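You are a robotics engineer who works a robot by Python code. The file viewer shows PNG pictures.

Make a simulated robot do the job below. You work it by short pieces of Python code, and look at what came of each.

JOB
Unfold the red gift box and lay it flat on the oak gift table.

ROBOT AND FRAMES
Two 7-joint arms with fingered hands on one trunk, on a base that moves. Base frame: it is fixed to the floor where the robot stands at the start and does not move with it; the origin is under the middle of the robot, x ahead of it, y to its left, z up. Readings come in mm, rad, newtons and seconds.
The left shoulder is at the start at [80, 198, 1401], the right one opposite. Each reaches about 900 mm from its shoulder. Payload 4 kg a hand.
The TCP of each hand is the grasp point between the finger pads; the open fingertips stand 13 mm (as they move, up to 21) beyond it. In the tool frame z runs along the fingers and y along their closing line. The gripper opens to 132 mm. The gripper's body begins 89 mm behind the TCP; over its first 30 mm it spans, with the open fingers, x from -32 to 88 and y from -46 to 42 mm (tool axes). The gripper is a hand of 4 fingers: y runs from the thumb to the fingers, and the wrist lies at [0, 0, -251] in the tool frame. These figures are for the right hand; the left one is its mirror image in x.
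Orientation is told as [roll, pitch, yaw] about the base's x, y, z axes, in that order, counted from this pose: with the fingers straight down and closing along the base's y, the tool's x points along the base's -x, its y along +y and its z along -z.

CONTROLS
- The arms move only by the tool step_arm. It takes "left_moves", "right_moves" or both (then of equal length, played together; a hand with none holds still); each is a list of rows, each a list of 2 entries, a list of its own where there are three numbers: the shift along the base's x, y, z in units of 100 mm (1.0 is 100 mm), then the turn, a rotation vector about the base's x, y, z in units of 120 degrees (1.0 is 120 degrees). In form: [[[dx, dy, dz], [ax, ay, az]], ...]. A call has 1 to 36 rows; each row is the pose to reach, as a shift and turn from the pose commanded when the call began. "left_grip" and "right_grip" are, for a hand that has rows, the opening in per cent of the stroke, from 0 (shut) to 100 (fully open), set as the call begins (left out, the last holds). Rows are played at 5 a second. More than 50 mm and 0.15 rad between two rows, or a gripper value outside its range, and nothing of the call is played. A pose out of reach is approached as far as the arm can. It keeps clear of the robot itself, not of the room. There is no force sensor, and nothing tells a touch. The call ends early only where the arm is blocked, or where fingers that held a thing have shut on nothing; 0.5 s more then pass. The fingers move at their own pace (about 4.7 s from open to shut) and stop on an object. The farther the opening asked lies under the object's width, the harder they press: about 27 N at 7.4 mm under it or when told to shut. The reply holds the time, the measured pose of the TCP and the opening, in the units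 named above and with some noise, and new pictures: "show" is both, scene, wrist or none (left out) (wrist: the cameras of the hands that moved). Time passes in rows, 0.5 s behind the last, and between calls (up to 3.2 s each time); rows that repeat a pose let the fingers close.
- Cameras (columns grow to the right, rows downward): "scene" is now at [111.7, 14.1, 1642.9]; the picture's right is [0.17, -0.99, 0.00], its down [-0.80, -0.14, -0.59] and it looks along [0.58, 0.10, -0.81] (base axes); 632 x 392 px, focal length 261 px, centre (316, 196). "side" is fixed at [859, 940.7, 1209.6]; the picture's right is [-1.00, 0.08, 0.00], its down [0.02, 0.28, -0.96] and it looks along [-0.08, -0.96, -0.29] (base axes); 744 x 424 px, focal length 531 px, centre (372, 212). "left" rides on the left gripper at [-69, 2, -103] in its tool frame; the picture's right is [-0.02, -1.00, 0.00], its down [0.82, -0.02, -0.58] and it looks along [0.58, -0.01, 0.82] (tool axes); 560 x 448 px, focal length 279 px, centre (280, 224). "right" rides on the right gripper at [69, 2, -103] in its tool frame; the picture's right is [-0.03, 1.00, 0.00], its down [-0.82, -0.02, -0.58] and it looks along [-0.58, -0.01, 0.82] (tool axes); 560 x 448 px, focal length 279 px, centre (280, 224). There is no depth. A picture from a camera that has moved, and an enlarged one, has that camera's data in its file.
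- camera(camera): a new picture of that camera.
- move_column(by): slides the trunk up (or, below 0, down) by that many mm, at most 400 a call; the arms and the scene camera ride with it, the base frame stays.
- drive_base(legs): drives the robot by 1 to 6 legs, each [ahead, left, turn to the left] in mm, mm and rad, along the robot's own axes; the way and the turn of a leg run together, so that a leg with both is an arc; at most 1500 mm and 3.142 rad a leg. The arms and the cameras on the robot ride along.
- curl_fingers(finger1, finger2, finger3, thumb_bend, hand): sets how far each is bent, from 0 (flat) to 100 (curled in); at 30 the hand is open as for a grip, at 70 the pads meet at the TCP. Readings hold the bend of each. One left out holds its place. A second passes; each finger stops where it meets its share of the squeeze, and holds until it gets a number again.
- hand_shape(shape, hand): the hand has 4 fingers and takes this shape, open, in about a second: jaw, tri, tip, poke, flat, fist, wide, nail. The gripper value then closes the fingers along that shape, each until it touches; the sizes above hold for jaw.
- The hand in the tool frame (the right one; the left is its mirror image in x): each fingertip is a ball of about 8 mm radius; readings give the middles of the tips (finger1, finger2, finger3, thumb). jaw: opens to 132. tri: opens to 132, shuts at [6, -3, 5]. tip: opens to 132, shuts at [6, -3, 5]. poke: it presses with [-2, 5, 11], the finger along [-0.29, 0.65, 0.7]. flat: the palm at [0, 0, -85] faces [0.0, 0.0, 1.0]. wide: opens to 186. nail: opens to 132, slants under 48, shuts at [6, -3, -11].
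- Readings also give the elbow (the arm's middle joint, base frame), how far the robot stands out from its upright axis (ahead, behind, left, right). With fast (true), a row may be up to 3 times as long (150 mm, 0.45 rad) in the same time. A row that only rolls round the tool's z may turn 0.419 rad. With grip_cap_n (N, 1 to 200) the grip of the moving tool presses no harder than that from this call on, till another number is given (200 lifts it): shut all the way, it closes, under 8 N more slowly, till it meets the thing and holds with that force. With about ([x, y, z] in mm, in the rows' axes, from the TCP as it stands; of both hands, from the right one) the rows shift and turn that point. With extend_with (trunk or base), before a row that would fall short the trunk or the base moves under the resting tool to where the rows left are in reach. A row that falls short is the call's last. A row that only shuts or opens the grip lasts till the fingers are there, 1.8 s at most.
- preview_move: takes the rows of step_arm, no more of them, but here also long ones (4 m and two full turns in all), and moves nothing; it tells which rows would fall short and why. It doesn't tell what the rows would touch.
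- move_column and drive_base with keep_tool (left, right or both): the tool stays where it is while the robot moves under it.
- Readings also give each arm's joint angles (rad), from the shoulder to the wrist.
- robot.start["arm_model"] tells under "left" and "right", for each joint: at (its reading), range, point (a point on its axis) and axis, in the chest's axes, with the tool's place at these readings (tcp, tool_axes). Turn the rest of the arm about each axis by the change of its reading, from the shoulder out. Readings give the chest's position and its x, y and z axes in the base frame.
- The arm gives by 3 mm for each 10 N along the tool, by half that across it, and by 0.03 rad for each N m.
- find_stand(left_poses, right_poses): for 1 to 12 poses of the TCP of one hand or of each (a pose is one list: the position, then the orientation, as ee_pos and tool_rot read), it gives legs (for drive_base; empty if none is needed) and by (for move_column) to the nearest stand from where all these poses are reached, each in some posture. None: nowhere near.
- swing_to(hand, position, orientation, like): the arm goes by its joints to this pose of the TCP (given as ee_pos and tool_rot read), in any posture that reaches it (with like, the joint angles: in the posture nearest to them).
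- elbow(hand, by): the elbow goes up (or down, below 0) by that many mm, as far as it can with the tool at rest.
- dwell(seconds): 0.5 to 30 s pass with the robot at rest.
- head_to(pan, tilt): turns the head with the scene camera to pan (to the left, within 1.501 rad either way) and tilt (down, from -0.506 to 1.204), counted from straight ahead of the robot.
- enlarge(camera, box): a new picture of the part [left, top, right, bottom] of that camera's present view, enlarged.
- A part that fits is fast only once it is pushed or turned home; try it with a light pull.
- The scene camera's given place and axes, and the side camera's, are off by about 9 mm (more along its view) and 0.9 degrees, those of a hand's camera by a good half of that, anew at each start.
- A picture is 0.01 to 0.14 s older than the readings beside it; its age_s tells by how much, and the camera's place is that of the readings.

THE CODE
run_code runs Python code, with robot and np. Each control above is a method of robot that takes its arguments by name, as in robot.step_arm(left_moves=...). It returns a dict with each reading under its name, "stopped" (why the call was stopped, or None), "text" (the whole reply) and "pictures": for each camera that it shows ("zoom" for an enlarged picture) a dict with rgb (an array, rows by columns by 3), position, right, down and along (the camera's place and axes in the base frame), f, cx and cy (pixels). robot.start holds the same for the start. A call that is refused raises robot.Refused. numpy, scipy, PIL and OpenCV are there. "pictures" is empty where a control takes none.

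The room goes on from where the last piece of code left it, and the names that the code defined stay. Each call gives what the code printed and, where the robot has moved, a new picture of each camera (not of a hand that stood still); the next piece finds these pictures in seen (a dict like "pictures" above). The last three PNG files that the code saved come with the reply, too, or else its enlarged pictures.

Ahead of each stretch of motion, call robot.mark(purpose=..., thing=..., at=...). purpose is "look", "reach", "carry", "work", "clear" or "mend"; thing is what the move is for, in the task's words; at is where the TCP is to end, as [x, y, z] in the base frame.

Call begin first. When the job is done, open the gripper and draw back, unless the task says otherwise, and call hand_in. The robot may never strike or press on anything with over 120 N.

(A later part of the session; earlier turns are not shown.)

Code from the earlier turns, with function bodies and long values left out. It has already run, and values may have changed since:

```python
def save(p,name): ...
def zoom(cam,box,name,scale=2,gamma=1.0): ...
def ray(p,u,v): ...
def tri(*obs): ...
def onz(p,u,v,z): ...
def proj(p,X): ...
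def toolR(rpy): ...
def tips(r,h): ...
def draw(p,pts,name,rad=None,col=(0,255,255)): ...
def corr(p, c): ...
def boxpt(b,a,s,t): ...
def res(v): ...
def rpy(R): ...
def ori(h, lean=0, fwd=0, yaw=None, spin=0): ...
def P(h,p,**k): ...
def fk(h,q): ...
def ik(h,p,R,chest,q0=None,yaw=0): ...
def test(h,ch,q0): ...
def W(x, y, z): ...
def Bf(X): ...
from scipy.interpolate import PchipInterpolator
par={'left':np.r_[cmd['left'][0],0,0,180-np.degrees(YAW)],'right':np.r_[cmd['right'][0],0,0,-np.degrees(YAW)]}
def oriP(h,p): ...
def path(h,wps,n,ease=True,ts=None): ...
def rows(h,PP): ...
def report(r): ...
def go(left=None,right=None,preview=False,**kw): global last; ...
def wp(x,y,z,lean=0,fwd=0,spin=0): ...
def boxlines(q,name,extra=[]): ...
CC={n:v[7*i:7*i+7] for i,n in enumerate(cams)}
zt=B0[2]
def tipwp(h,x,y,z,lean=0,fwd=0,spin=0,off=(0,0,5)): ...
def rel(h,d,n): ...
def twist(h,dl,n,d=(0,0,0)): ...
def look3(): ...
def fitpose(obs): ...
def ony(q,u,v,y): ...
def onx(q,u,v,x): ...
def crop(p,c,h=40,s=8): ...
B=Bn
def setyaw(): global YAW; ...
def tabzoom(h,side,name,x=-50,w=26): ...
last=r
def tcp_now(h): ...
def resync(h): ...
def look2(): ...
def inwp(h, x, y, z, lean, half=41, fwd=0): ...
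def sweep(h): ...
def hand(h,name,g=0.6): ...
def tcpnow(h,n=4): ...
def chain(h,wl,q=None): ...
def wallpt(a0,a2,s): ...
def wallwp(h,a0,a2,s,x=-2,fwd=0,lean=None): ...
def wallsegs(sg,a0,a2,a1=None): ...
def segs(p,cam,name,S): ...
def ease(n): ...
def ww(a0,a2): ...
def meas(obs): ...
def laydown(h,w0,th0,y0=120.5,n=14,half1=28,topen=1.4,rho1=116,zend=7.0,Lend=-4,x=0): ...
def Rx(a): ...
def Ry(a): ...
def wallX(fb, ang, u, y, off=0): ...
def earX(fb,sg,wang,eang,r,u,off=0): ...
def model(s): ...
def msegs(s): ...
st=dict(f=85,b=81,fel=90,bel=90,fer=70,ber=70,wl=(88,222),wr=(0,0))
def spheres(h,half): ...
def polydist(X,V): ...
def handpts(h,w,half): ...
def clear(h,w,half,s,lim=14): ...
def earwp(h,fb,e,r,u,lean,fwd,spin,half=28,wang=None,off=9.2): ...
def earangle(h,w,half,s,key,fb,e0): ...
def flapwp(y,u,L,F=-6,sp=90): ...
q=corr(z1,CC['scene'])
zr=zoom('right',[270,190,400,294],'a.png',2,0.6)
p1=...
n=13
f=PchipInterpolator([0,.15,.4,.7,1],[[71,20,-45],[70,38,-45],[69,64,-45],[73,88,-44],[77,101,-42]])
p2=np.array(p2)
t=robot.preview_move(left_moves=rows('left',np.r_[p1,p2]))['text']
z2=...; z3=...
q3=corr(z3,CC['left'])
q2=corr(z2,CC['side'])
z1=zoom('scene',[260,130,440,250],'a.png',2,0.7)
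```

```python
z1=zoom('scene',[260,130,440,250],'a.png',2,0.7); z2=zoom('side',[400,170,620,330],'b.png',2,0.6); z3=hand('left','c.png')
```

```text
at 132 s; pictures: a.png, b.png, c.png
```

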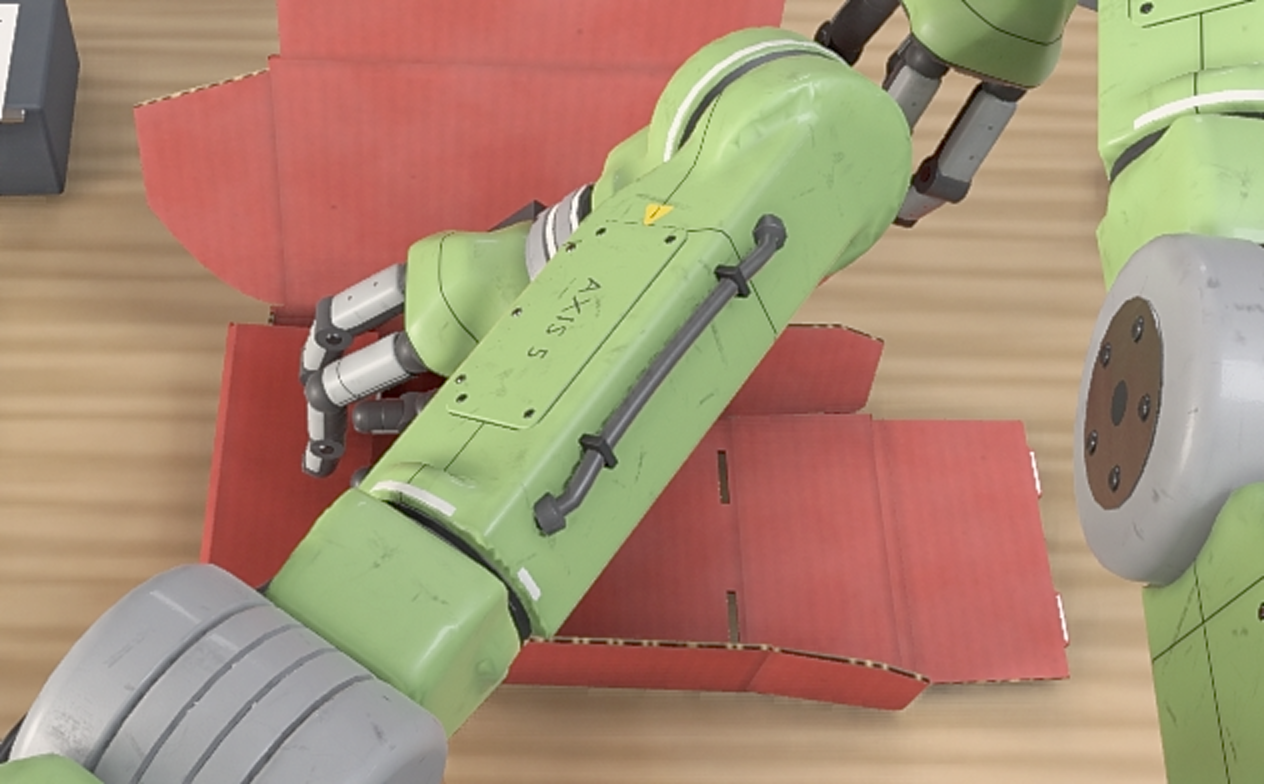

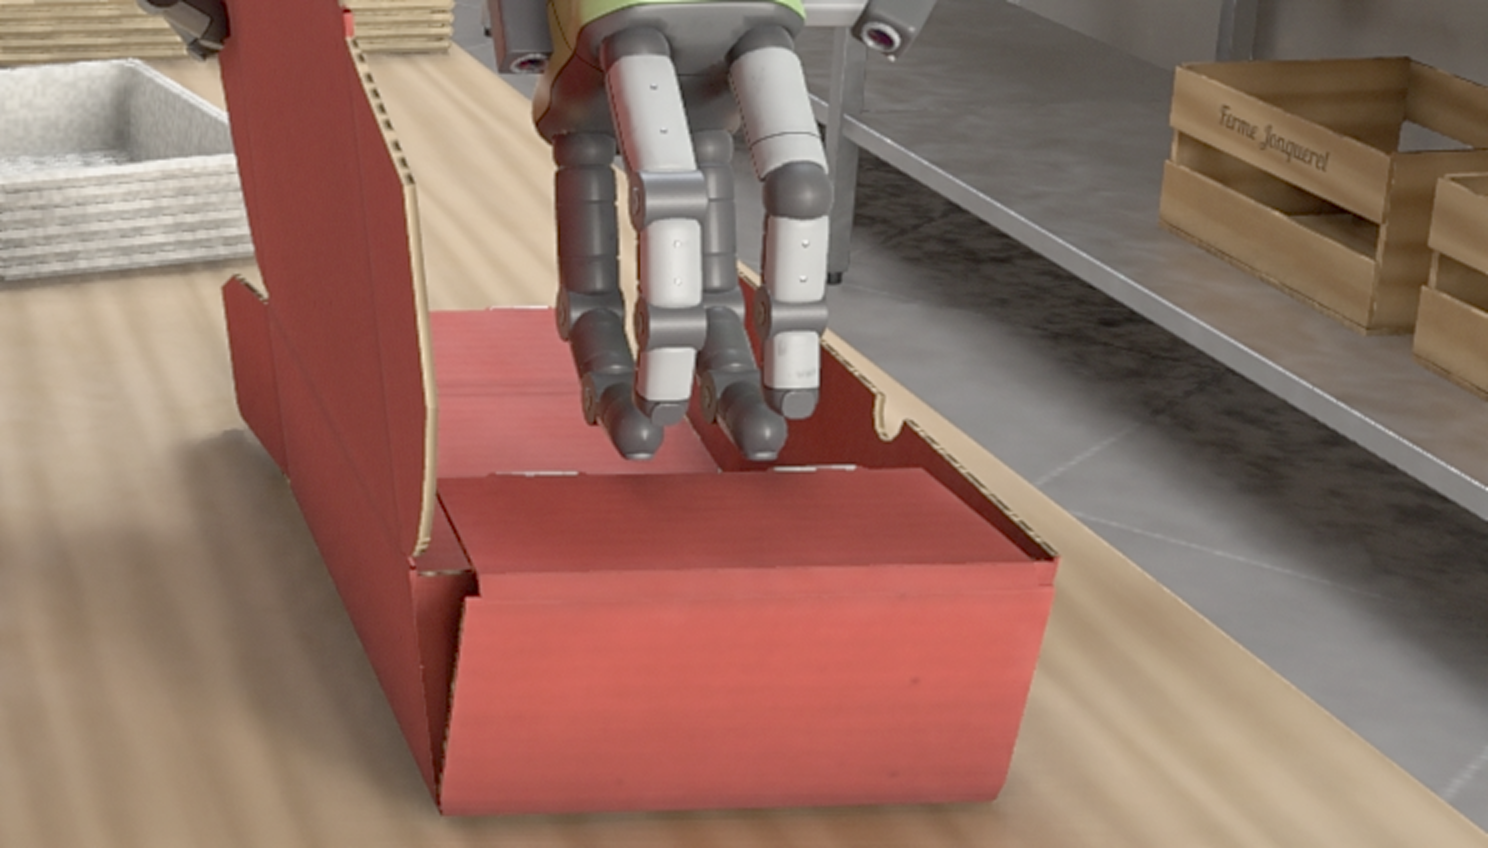

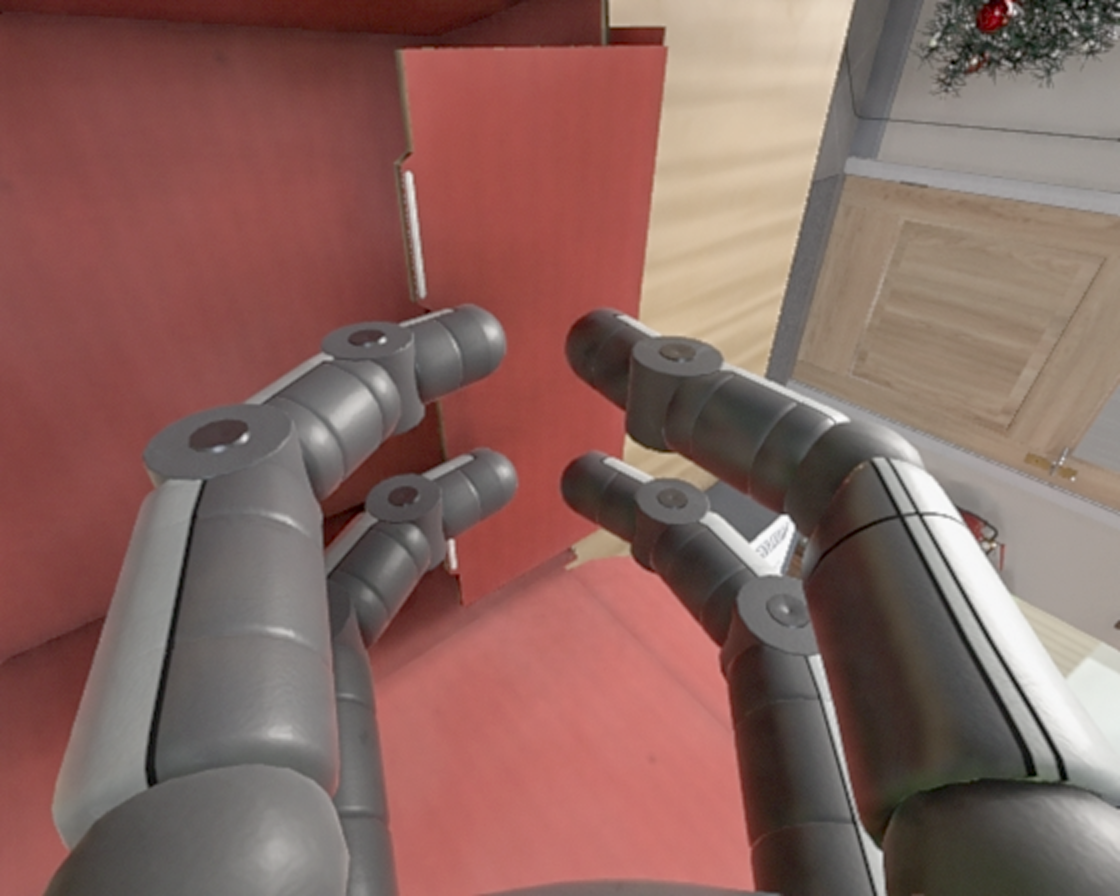

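```python
b=fitpose([('side',z2,(80,124,0),(441,814)),('side',z2,(-80,124,0),(997,799)),('scene',z1,(-80,-120,1),(749,693)),('scene',z1,(60,-116,2),(721,451)),('scene',z1,(-28,-116,2),(731,591)),('left',z3,(-77.5,119,2),(446,35))])
B[[0,1,3]]=b; setyaw()
q3=corr(z3,CC['left']); q2=corr(z2,CC['side']); q=corr(z1,CC['scene'])
for o in[[(q2,921,467),(q3,400,50)],[(q2,1043,562),(q3,666,46)],[(q2,496,473),(q3,453,570)],[(q2,478,574),(q,237,325)],[(q2,466,598),(q,229,323)]]:
    X,e=tri(*o); print(Bf(X),e)
st['wl']=(72,178.5)
p1=path('left',[inwp('left',0,50,84,-45,half=22.5),inwp('left',0,49,64,-48,half=22.5),inwp('left',0,77,61.5,-48,half=22.5)],8,ts=[.36,.64,1])
for w in p1: print(Bf(w[:3]),w[3:],clear('left',w,22.5,st,14))
segs(z2,'side','b.png',msegs(st)); segs(z3,'left','c.png',msegs(st))
t=robot.preview_move(left_moves=rows('left',p1))['text']; print(t)
```

```text
pose [596.2 112.9] -0.8730809048269773 res [-1.   1.4  0.3  0.3 -2.1 -0.6 -0.  -1.3 -0.2  2.3 -3.5 -0.1]
[-72.6  65.7  78. ] [0.4, 0.4]
[-77.5 137.1  77.6] [1.7, 1.7]
[53.  65.  78.8] [0.5, 0.5]
[ 74.7 136.6  78.6] [0.5, 0.5]
[ 79.  141.6  74.1] [0.3, 0.3]
[ -3.3  74.3 111.1] [-42.6   0.    0.8] il:inF 9
[ -1.2  67.4 108.6] [-43.6   0.    0.3] il:inR 12
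[ -0.   62.6 104. ] [-44.9   0.    0. ] il:inR 13
[ 0.  60.9 93. ] [-46.8   0.    0. ] il:inF 13
[ 0.  60.4 83.9] [-48.   0.   0.] il:outF 12
[-0.  66.8 82.4] [-48.   0.   0.] il:outF 11
[ 0.  78.1 81.7] [-48.   0.   0.] il:inF 6
[-0.  88.3 81.6] [-48.   0.   0.] il:inR 5
every row is in reach
left fingertips at the last pose, as now bent (base frame): [[581.0, 190.0, 881.0], [617.0, 190.0, 884.0], [617.0, 207.0, 903.0], [580.0, 208.0, 903.0]]
at 132 s; pictures: scene, left, side, b.png, c.png
```

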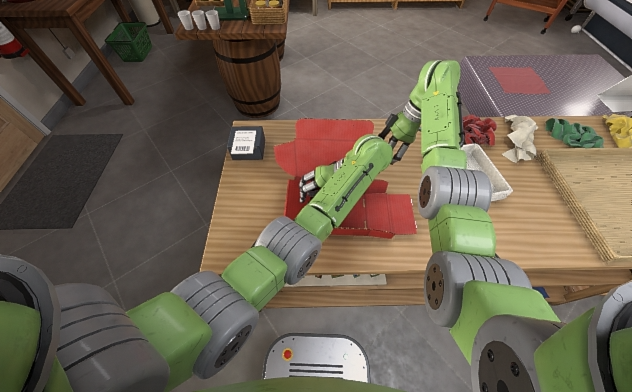

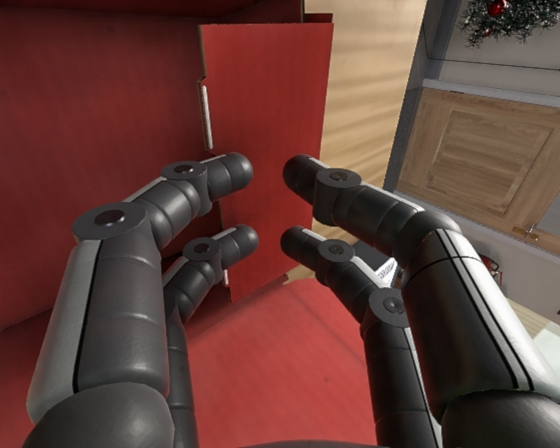

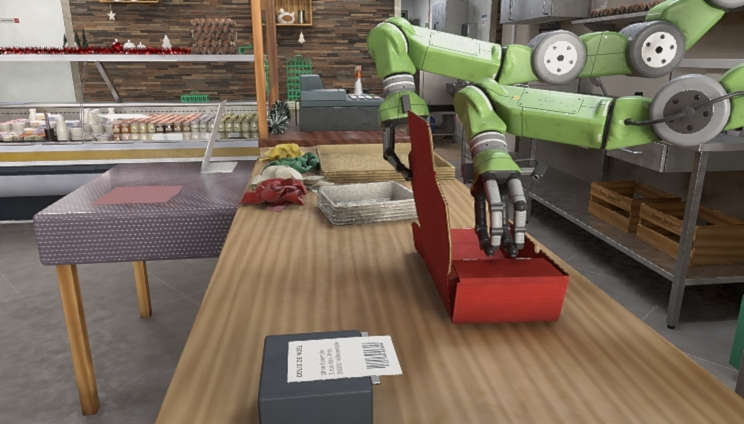

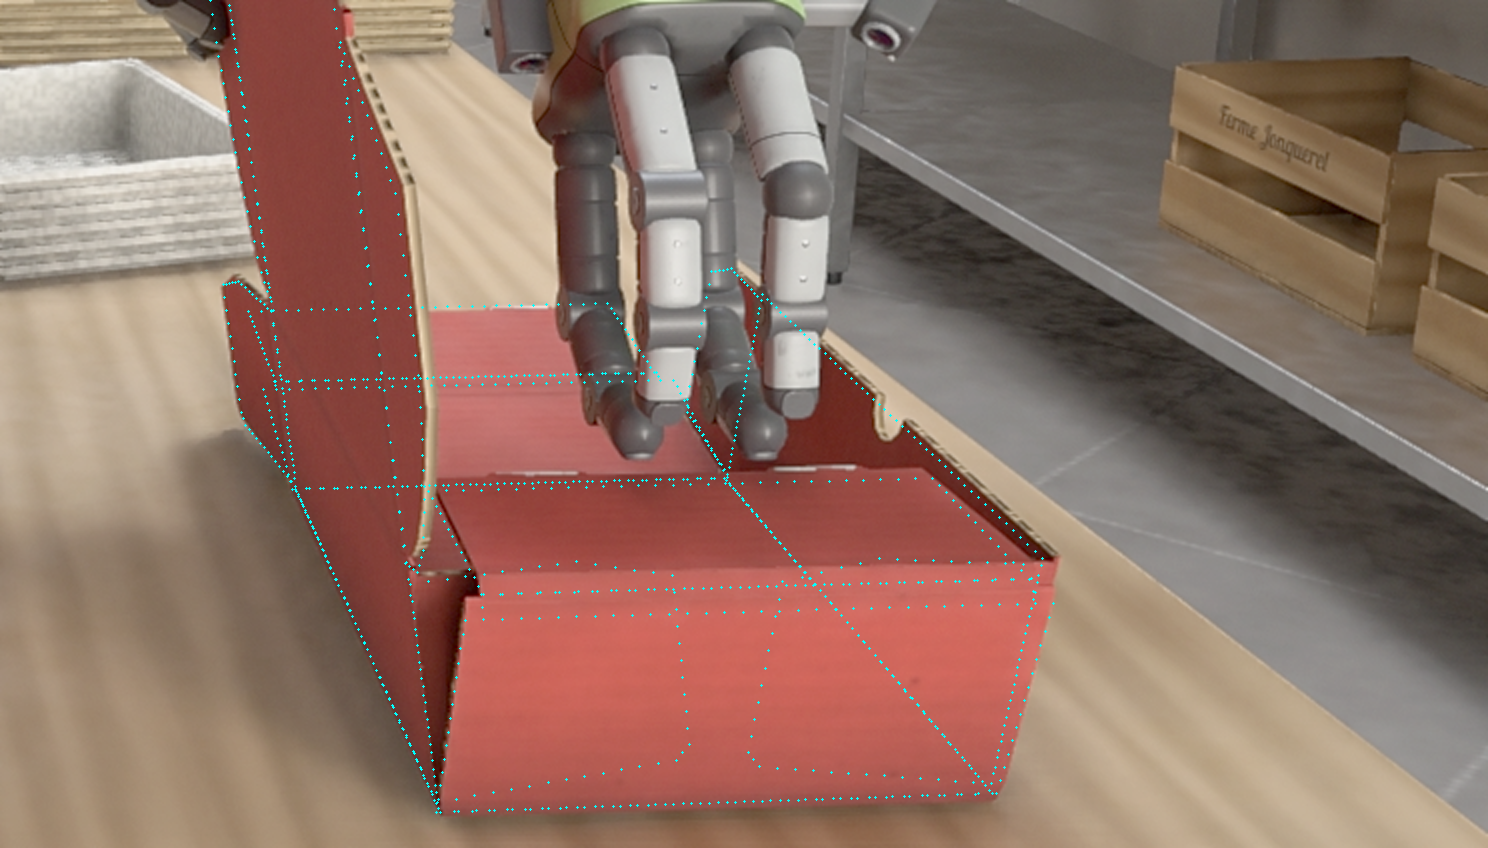

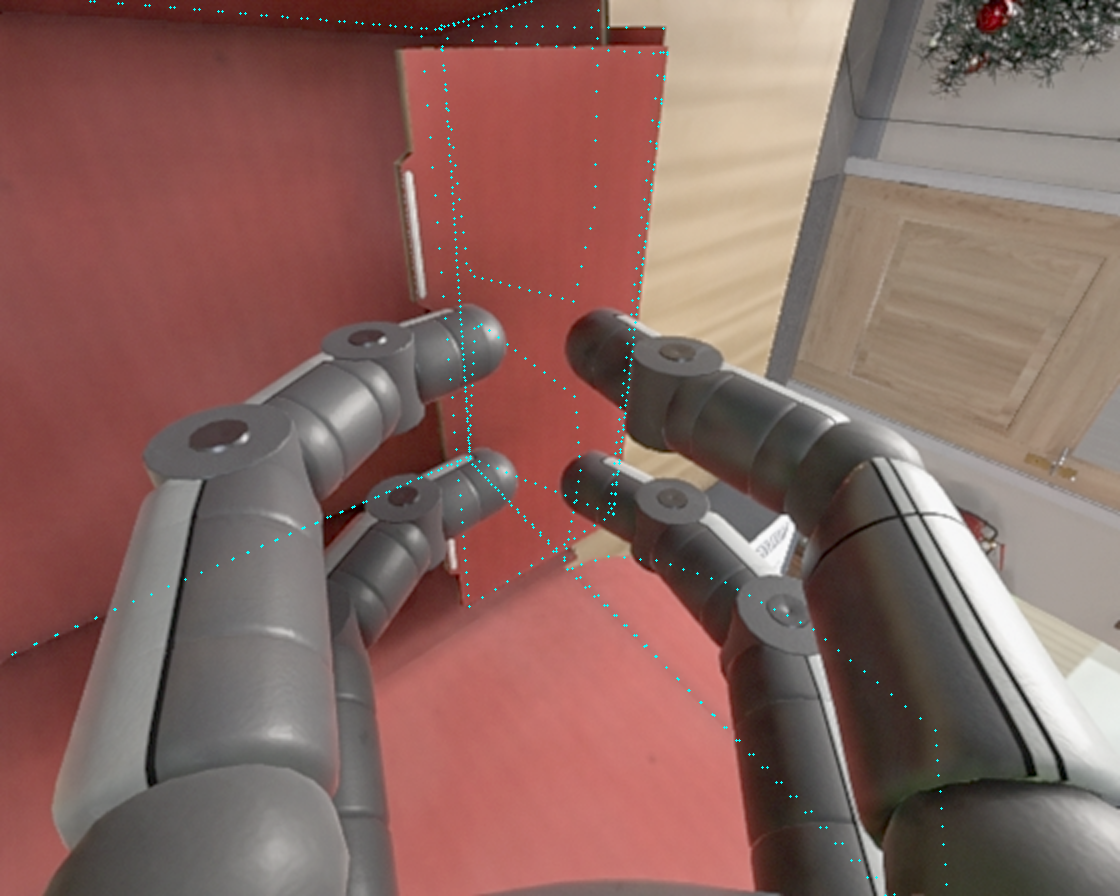

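```python
p1=path('left',[inwp('left',0,49,85,-45,half=22.5),inwp('left',0,47,64,-48,half=22.5),inwp('left',0,74,62,-48,half=22.5)],8,ts=[.36,.64,1])
robot.mark(purpose='mend',thing='left inner side panel of the red gift box (grip it anew after the fingers slid off)',at=[float(v) for v in p1[-1][:3]])
r=go(p1,None,left_grip=22); za=hand('left','a.png')
T=Bf(tips(r,'left'))
if T[:2,2].max()<69 and T[2:,2].min()>86:
    r=go(p1[-1:],None,left_grip=0)
z2=zoom('side',[400,170,620,330],'b.png',2,0.6); z3=hand('left','c.png')
```

```text
stopped: None t 134.3
left box [ 0.3 83.  79.8] err [ 0.3 -2.4 -2.3] roterr(deg) [-0.2  0.2 -0.4] open 28.8 bend [61.0, 61.0, 61.0, 61.0]
   tips [[-17.3, 73.7, 59.8], [17.6, 71.5, 59.8], [18.5, 101.4, 92.1], [-17.7, 102.8, 94.0]]
right box [ 105.2 -148.6  169.6] err [-0.6  0.5 -1.7] roterr(deg) [ 0.1 -0.1 -0.4] open 0.0 bend [71.0, 71.0, 70.0, 70.0]
   tips [[97.9, -164.7, 159.7], [99.3, -130.4, 170.9], [112.7, -129.4, 171.6], [110.0, -163.8, 158.2]]
stopped: None t 136.1
left box [ 1.1 84.3 83.1] err [ 1.1 -1.1  1. ] roterr(deg) [ 0.6  0.1 -0.5] open 5.0 bend [71.0, 71.0, 68.0, 68.0]
   tips [[-17.0, 83.1, 75.9], [19.2, 83.1, 75.9], [18.9, 94.9, 88.5], [-17.9, 92.1, 86.1]]
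right box [ 105.9 -149.1  171.3] err [0.1 0.  0. ] roterr(deg) [-0.1 -0.1 -0.2] open 0.0 bend [71.0, 71.0, 70.0, 70.0]
   tips [[98.6, -165.3, 161.5], [99.9, -130.9, 172.6], [113.4, -129.9, 173.3], [110.7, -164.3, 160.0]]
at 136 s; pictures: scene, left, side, a.png, b.png, c.png
```

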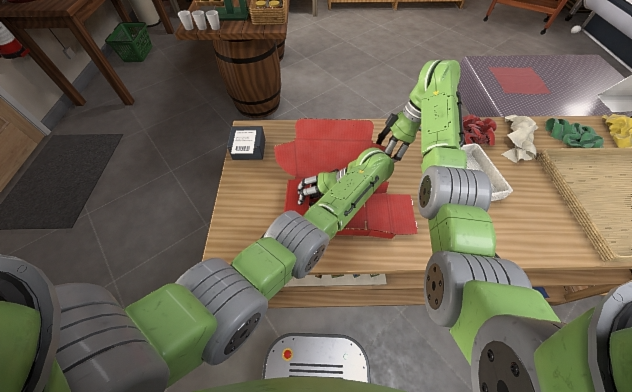

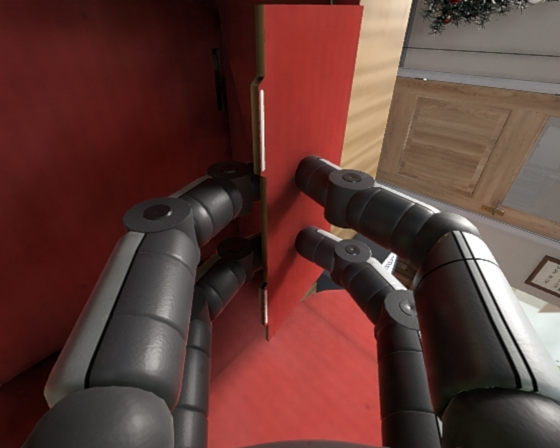

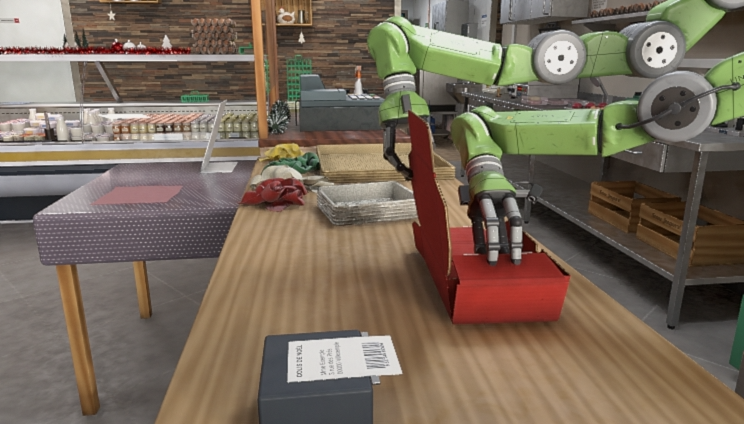

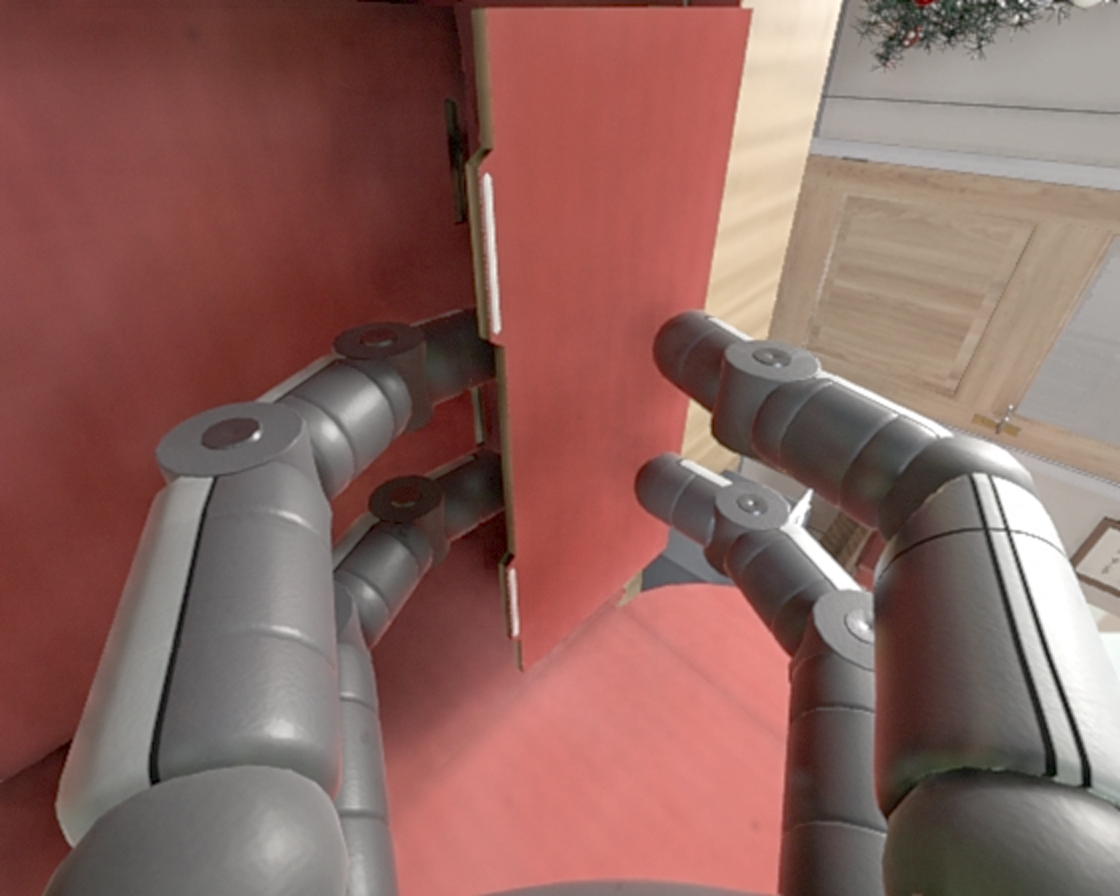

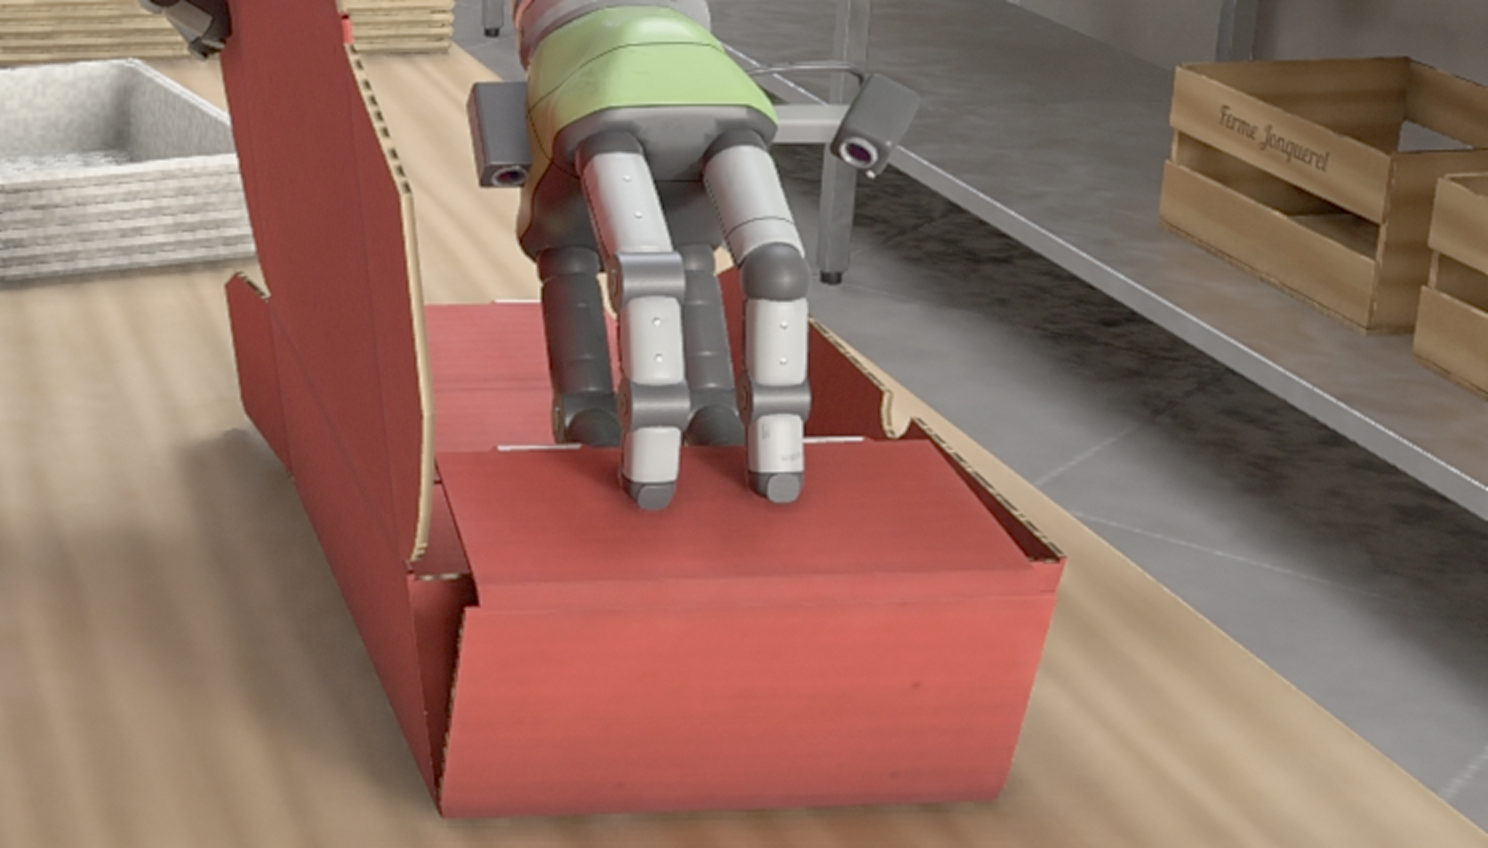

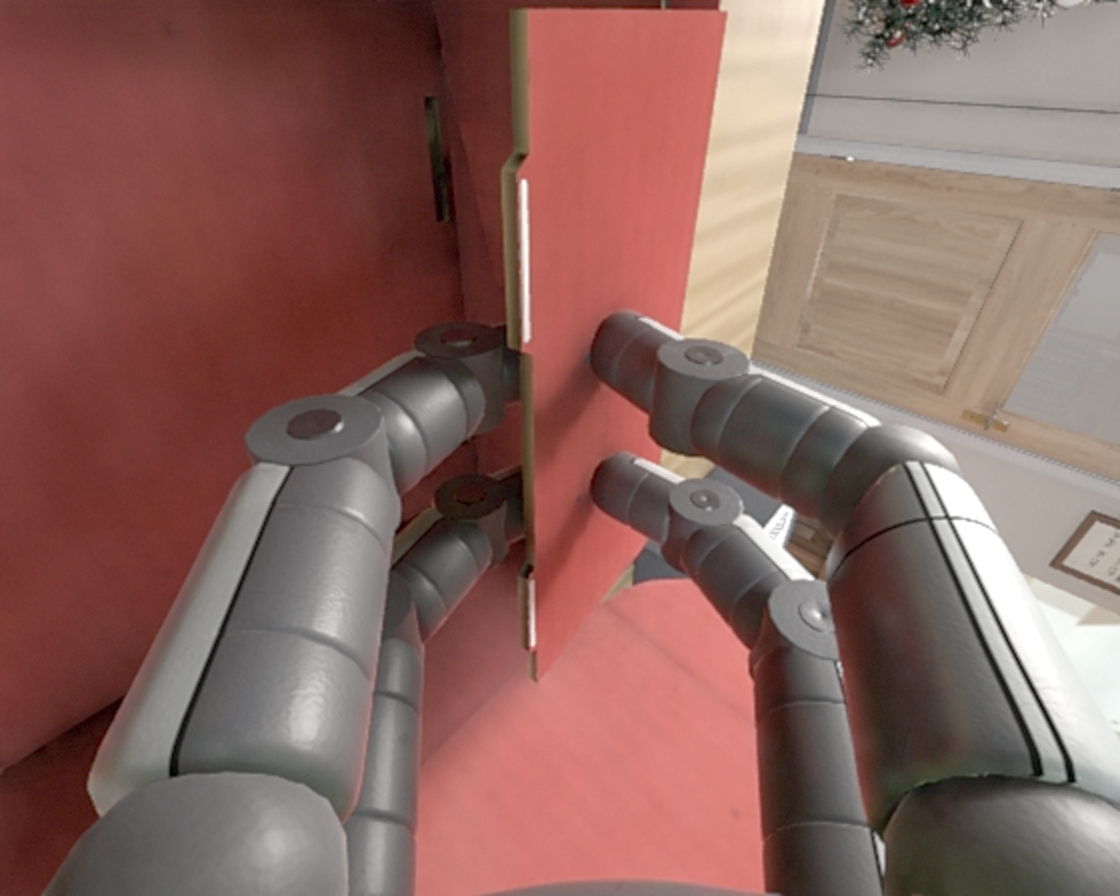

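```python
q3=corr(z3,CC['left']); q2=corr(z2,CC['side'])
for o in[[(q2,928,440),(q3,526,10)],[(q2,1046,568),(q3,726,12)],[(q2,497,448),(q3,533,646)]]:
    X,e=tri(*o); print(Bf(X),e)
print(Bf(tips(last,'left')).mean(0), Bf(par['left'][:3]+oriP('left',par['left'])@[0,0,4.5]))
def wallpt(a0,a2,s):
    a=np.radians([a0,(a0+a2)/2,a2]); L=np.array([72,6.7,s])
    return 122+L@np.cos(a),2.3+L@np.sin(a)
print(wallpt(72.5,173.5,51))
f=PchipInterpolator([0,.2,.6,1],[[72.5,174,-48],[78,143,-40],[82,84,18],[80,29,72]])
p3=np.array([wallwp('left',*f(u)[:2],50.5,x=0,lean=f(u)[2]) for u in ease(24)])
prev=par['left']
for w,u in zip(p3,ease(24)): print(Bf(w[:3]),w[3:],round(np.radians(w[3]-prev[3]),3),clear('left',w,9.2,dict(st,f=72,fel=80,bel=80,wl=tuple(f(u)[:2])),14)); prev=w
t=robot.preview_move(left_moves=rows('left',p3))['text']; print(t)
```

```text
[-72.2  68.1  87.1] [1.2, 1.2]
[-76.5 139.9  76.5] [2.5, 2.5]
[53.8 65.7 87.5] [0.2, 0.2]
[ 0.8 88.3 81.6] [-0.  88.7 79.1]
(np.float64(89.32957139020101), np.float64(82.36007716126994))
[-0.  86.1 88.7] [-47.7   0.    0. ] 0.005 il:inF -3
[ 0. 86. 93.] [-47.1   0.    0. ] 0.012 il:inR -2
[ 0.  86.3 97.8] [-45.9   0.    0. ] 0.02 il:inF -2
[ -0.   87.2 102.9] [-44.3   0.    0. ] 0.028 il:inF -2
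[ -0.   89.  108.1] [-42.2   0.    0. ] 0.036 il:inF -2
[ -0.   91.6 113.2] [-39.8   0.    0. ] 0.043 il:inF -1
[  0.   95.3 118.2] [-36.2   0.    0. ] 0.063 il:inF -1
[ -0.   99.8 122.9] [-30.8   0.    0. ] 0.094 il:inR -1
[  0.  105.2 127.1] [-23.8   0.    0. ] 0.121 il:inF -1
[  0.  111.3 130.6] [-15.7   0.    0. ] 0.142 il:inR -1
[  0.  118.  133.2] [-6.9  0.   0. ] 0.155 il:inF -1
[ -0.  125.2 134.7] [2.2 0.  0. ] 0.158 il:inF -0
[ -0.  132.7 135.2] [10.8  0.   0. ] 0.151 il:outF -0
[ -0.  140.1 134.7] [18.6  0.   0. ] 0.135 il:outR -0
[ -0.  147.3 133.3] [25.6  0.   0. ] 0.123 il:outF -1
[ -0.  154.1 131.1] [32.4  0.   0. ] 0.119 il:outF -1
[  0.  160.3 128.3] [38.9  0.   0. ] 0.113 il:outF -1
[ -0.  165.9 125.1] [45.  0.  0.] 0.107 il:outF -1
[  0.  170.9 121.5] [50.7  0.   0. ] 0.099 il:outR -1
[ -0.  175.3 117.9] [56.  0.  0.] 0.092 il:outR -1
[ -0.  179.  114.2] [60.7  0.   0. ] 0.083 il:outF -1
[ -0.  182.1 110.7] [65.  0.  0.] 0.074 il:outF -1
[  0.  184.7 107.5] [68.8  0.   0. ] 0.066 il:outF -2
[  0.  186.8 104.5] [72.  0.  0.] 0.057 il:outF -2
every row is in reach
left fingertips at the last pose, as now bent (base frame): [[582.0, 294.0, 931.0], [618.0, 294.0, 931.0], [618.0, 298.0, 914.0], [581.0, 299.0, 917.0]]
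at 136 s; pictures: scene, side
```

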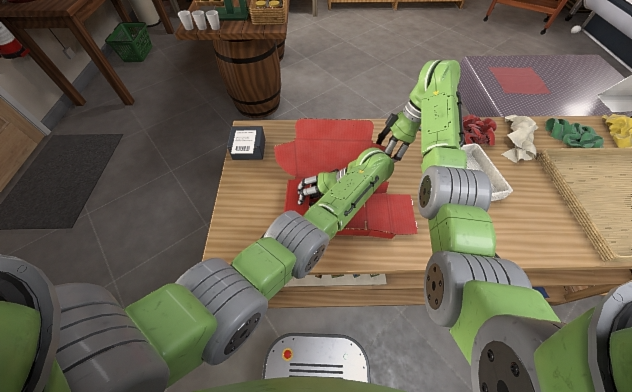

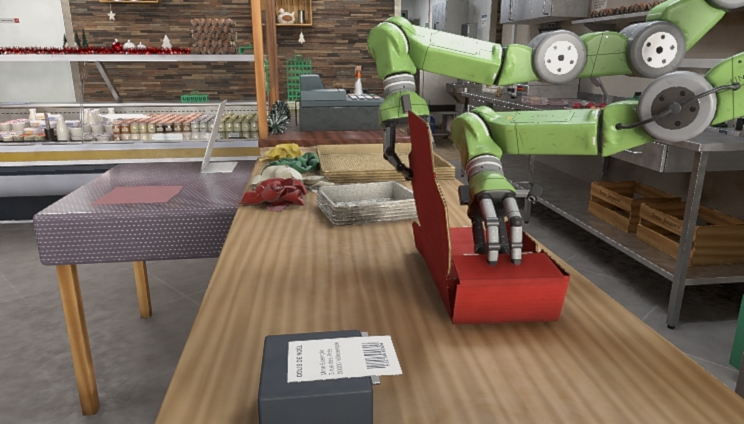

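```python
f=PchipInterpolator([0,.2,.6,1],[[72.5,174,-48,50.5],[78,143,-35,50],[82,84,19,48.5],[80,29,72,47.8]])
p3=np.array([wallwp('left',*f(u)[:2],f(u)[3],x=0,lean=f(u)[2]) for u in ease(24)])
print(np.radians(np.diff(p3[:,3])).max())
t=robot.preview_move(left_moves=rows('left',p3))['text']; print(t[:80])
if t.startswith('every'):
    robot.mark(purpose='work',thing='left side wall of the red gift box (unroll it and bend its top crease back)',at=[float(v) for v in p3[-1][:3]])
    r=go(p3,None)
    z1=zoom('scene',[220,130,400,250],'a.png',2,0.7); z2=zoom('side',[400,170,620,330],'b.png',2,0.6); z3=hand('left','c.png')
```

```text
0.13827642330313553
every row is in reach
left fingertips at the last pose, as now bent (base frame)
stopped: None t 141.6
left box [  0.2 185.6 102.2] err [ 0.3  1.1 -1. ] roterr(deg) [ 0.1 -0.4  0.3] open 4.0 bend [72.0, 72.0, 70.0, 69.0]
   tips [[-18.2, 180.5, 105.8], [17.7, 181.5, 105.2], [18.3, 185.2, 93.1], [-18.2, 183.4, 93.0]]
right box [ 105.2 -147.4  169.7] err [-0.6  1.7 -1.6] roterr(deg) [ 0.1 -0.1 -0.4] open 0.0 bend [71.0, 71.0, 70.0, 70.0]
   tips [[97.9, -163.5, 159.8], [99.3, -129.2, 171.0], [112.7, -128.2, 171.7], [109.9, -162.6, 158.3]]
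at 142 s; pictures: scene, left, side, a.png, b.png, c.png
```

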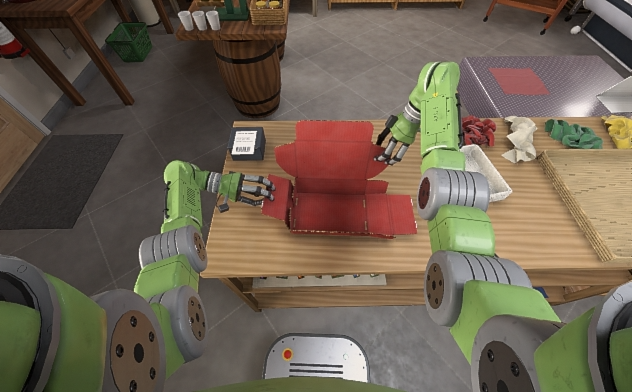

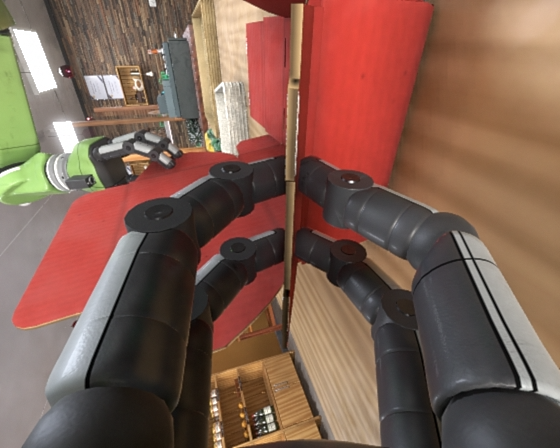

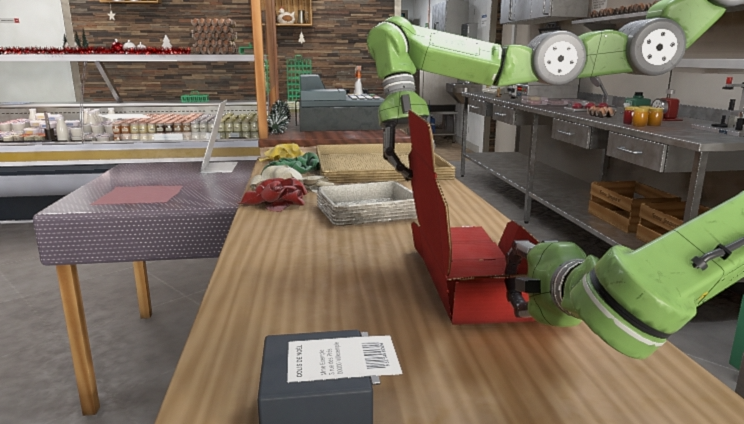

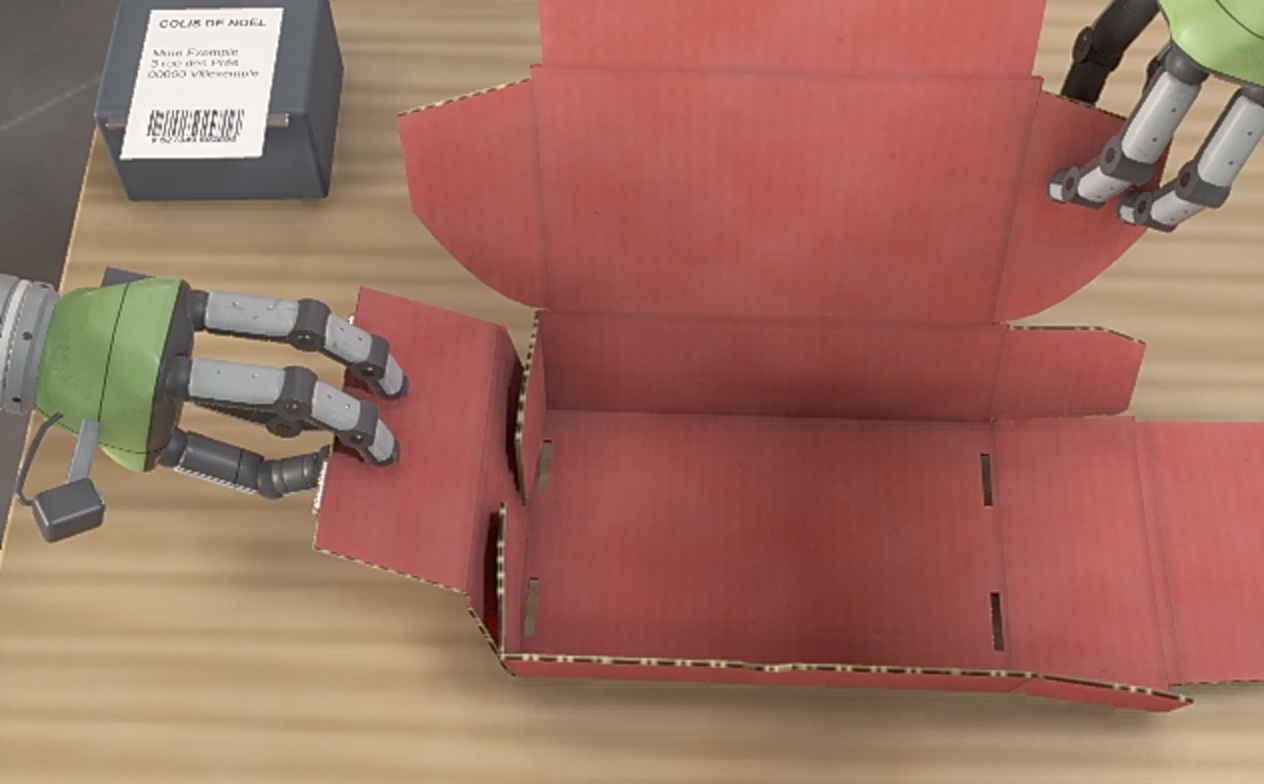

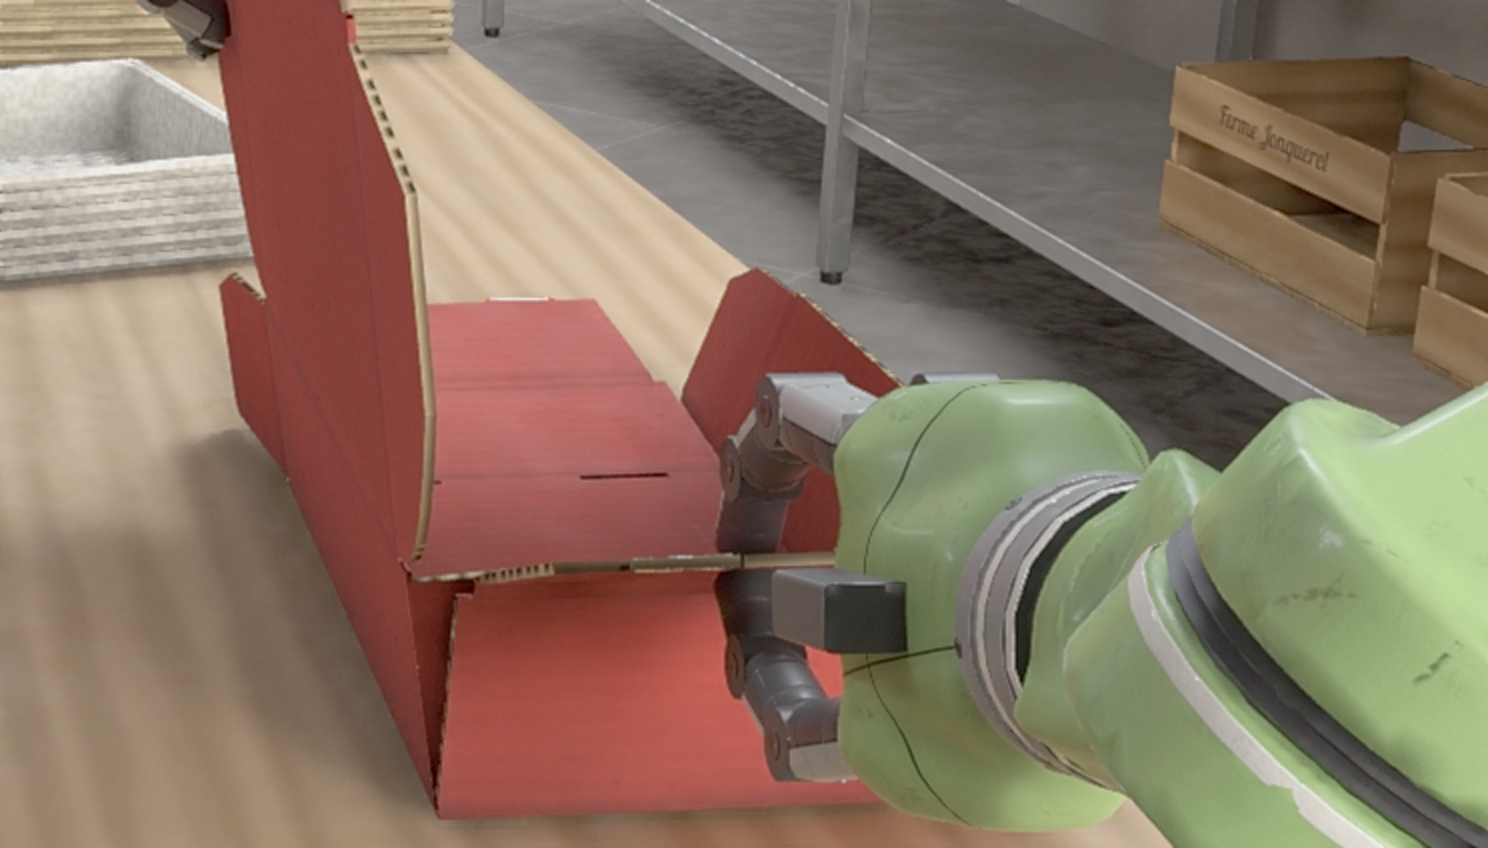

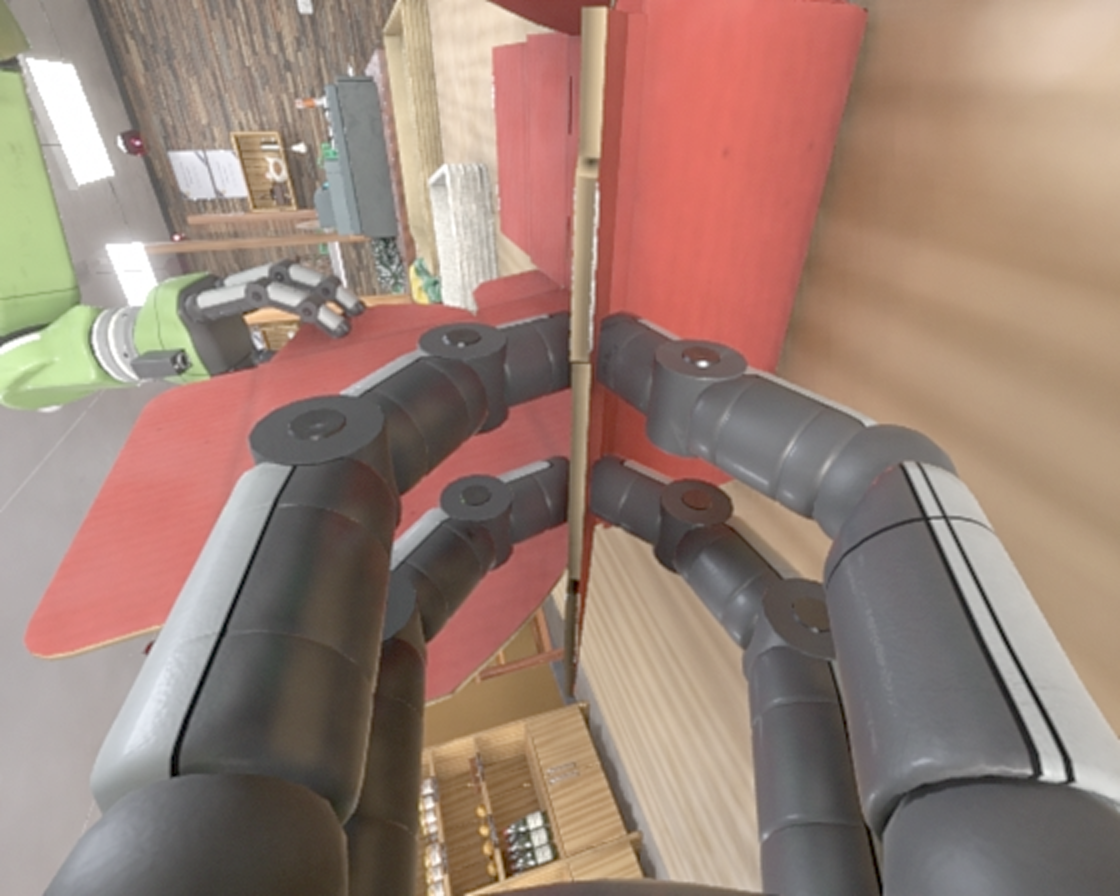

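```python
q3=corr(z3,CC['left']); q2=corr(z2,CC['side']); q=corr(z1,CC['scene'])
meas([[(q,512,675),(q3,866,7)],[(q,468,608),(q3,628,-2)],[(q,314,547),(q3,595,8)]])
m=Bf(par['left'][:3]+oriP('left',par['left'])@[0,0,4.5]); th0=np.degrees(np.arctan2(m[2]-1.15,m[1]-122)); print(m,th0,np.hypot(m[2]-1.15,m[1]-122))
def laydown(h,w0,th0,y0=122,n=14,half1=28,topen=1.4,rho0=119,rho1=116,zend=7.0,Lend=-4,x=0):
    sg=1 if h=='left' else -1; out=[]
    for i,u in enumerate(ease(n)):
        half=9.2+(half1-9.2)*min(1,(0.2*(i+1)+0.15)/topen)
        th=np.radians(th0*(1-u)); rho=rho0+(rho1-rho0)*u+8*np.sin(np.pi*u); off=9.2+(zend-1.15-9.2)*u**3
        y=y0+rho*np.cos(th)-off*np.sin(th); z=1.15+rho*np.sin(th)+off*np.cos(th)
        out.append(inwp(h,x,sg*y,z,w0[3]+(Lend-w0[3])*u,half=half,fwd=w0[4]*(1-u)))
    return np.array(out)
p4=laydown('left',par['left'],th0,n=15,rho0=118,rho1=112,zend=6.5)
for w in p4: print(Bf(w[:3]),w[3:],clear('left',w,28,dict(st,wl=(0,0),f=68),12))
pr=rel('right',[0,-12.5,0.3,4.2],15)
t=robot.preview_move(left_moves=rows('left',p4),right_moves=rows('right',pr))['text']; print(t[:200])
```

```text
[-79.2 122.4   1.8] [1.0, 1.0]
[-79.3 135.8  76.5] [3.0, 3.0]
[-71.5 202.4 110.1] [0.9, 0.9]
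angles [79.8 26.8] len [76.  74.5]
[ -0.  180.2 101.8] 59.970175396635845 116.2955651692416
[  0.  187.8  95.1] [68.8  0.   0. ] 
[  0.  195.8  91. ] [64.9  0.   0. ] 
[ -0.  205.1  86.3] [60.4  0.   0. ] 
[  0.  215.5  80.9] [55.2  0.   0. ] 
[  0.  226.5  74.8] [49.5  0.   0. ] 
[ -0.  237.6  68. ] [43.5  0.   0. ] 
[ -0.  246.5  61.8] [37.2  0.   0. ] 
[  0.  253.5  55.3] [30.8  0.   0. ] 
[  0.  258.8  48.3] [24.5  0.   0. ] 
[  0.  262.2  41.1] [18.5  0.   0. ] 
[ -0.  264.   34.2] [12.8  0.   0. ] 
[  0.  264.4  27.8] [7.6 0.  0. ] table:outF 11
[  0.  263.9  22.1] [3.1 0.  0. ] il:inF 8, table:outF 8
[  0.  262.9  17.3] [-0.8  0.   0. ] il:inF 2, table:inF 4
[  0.  261.6  13.4] [-4.  0.  0.] il:inF -4, table:inF -2
every row is in reach
left fingertips at the last pose, as now bent (base frame): [[583.0, 370.0, 832.0], [619.0, 370.0, 832.0], [620.0, 383.0, 832.0], [584.0, 383.0, 832.0]]
right fingertips at the l
at 142 s; pictures: scene, side
```

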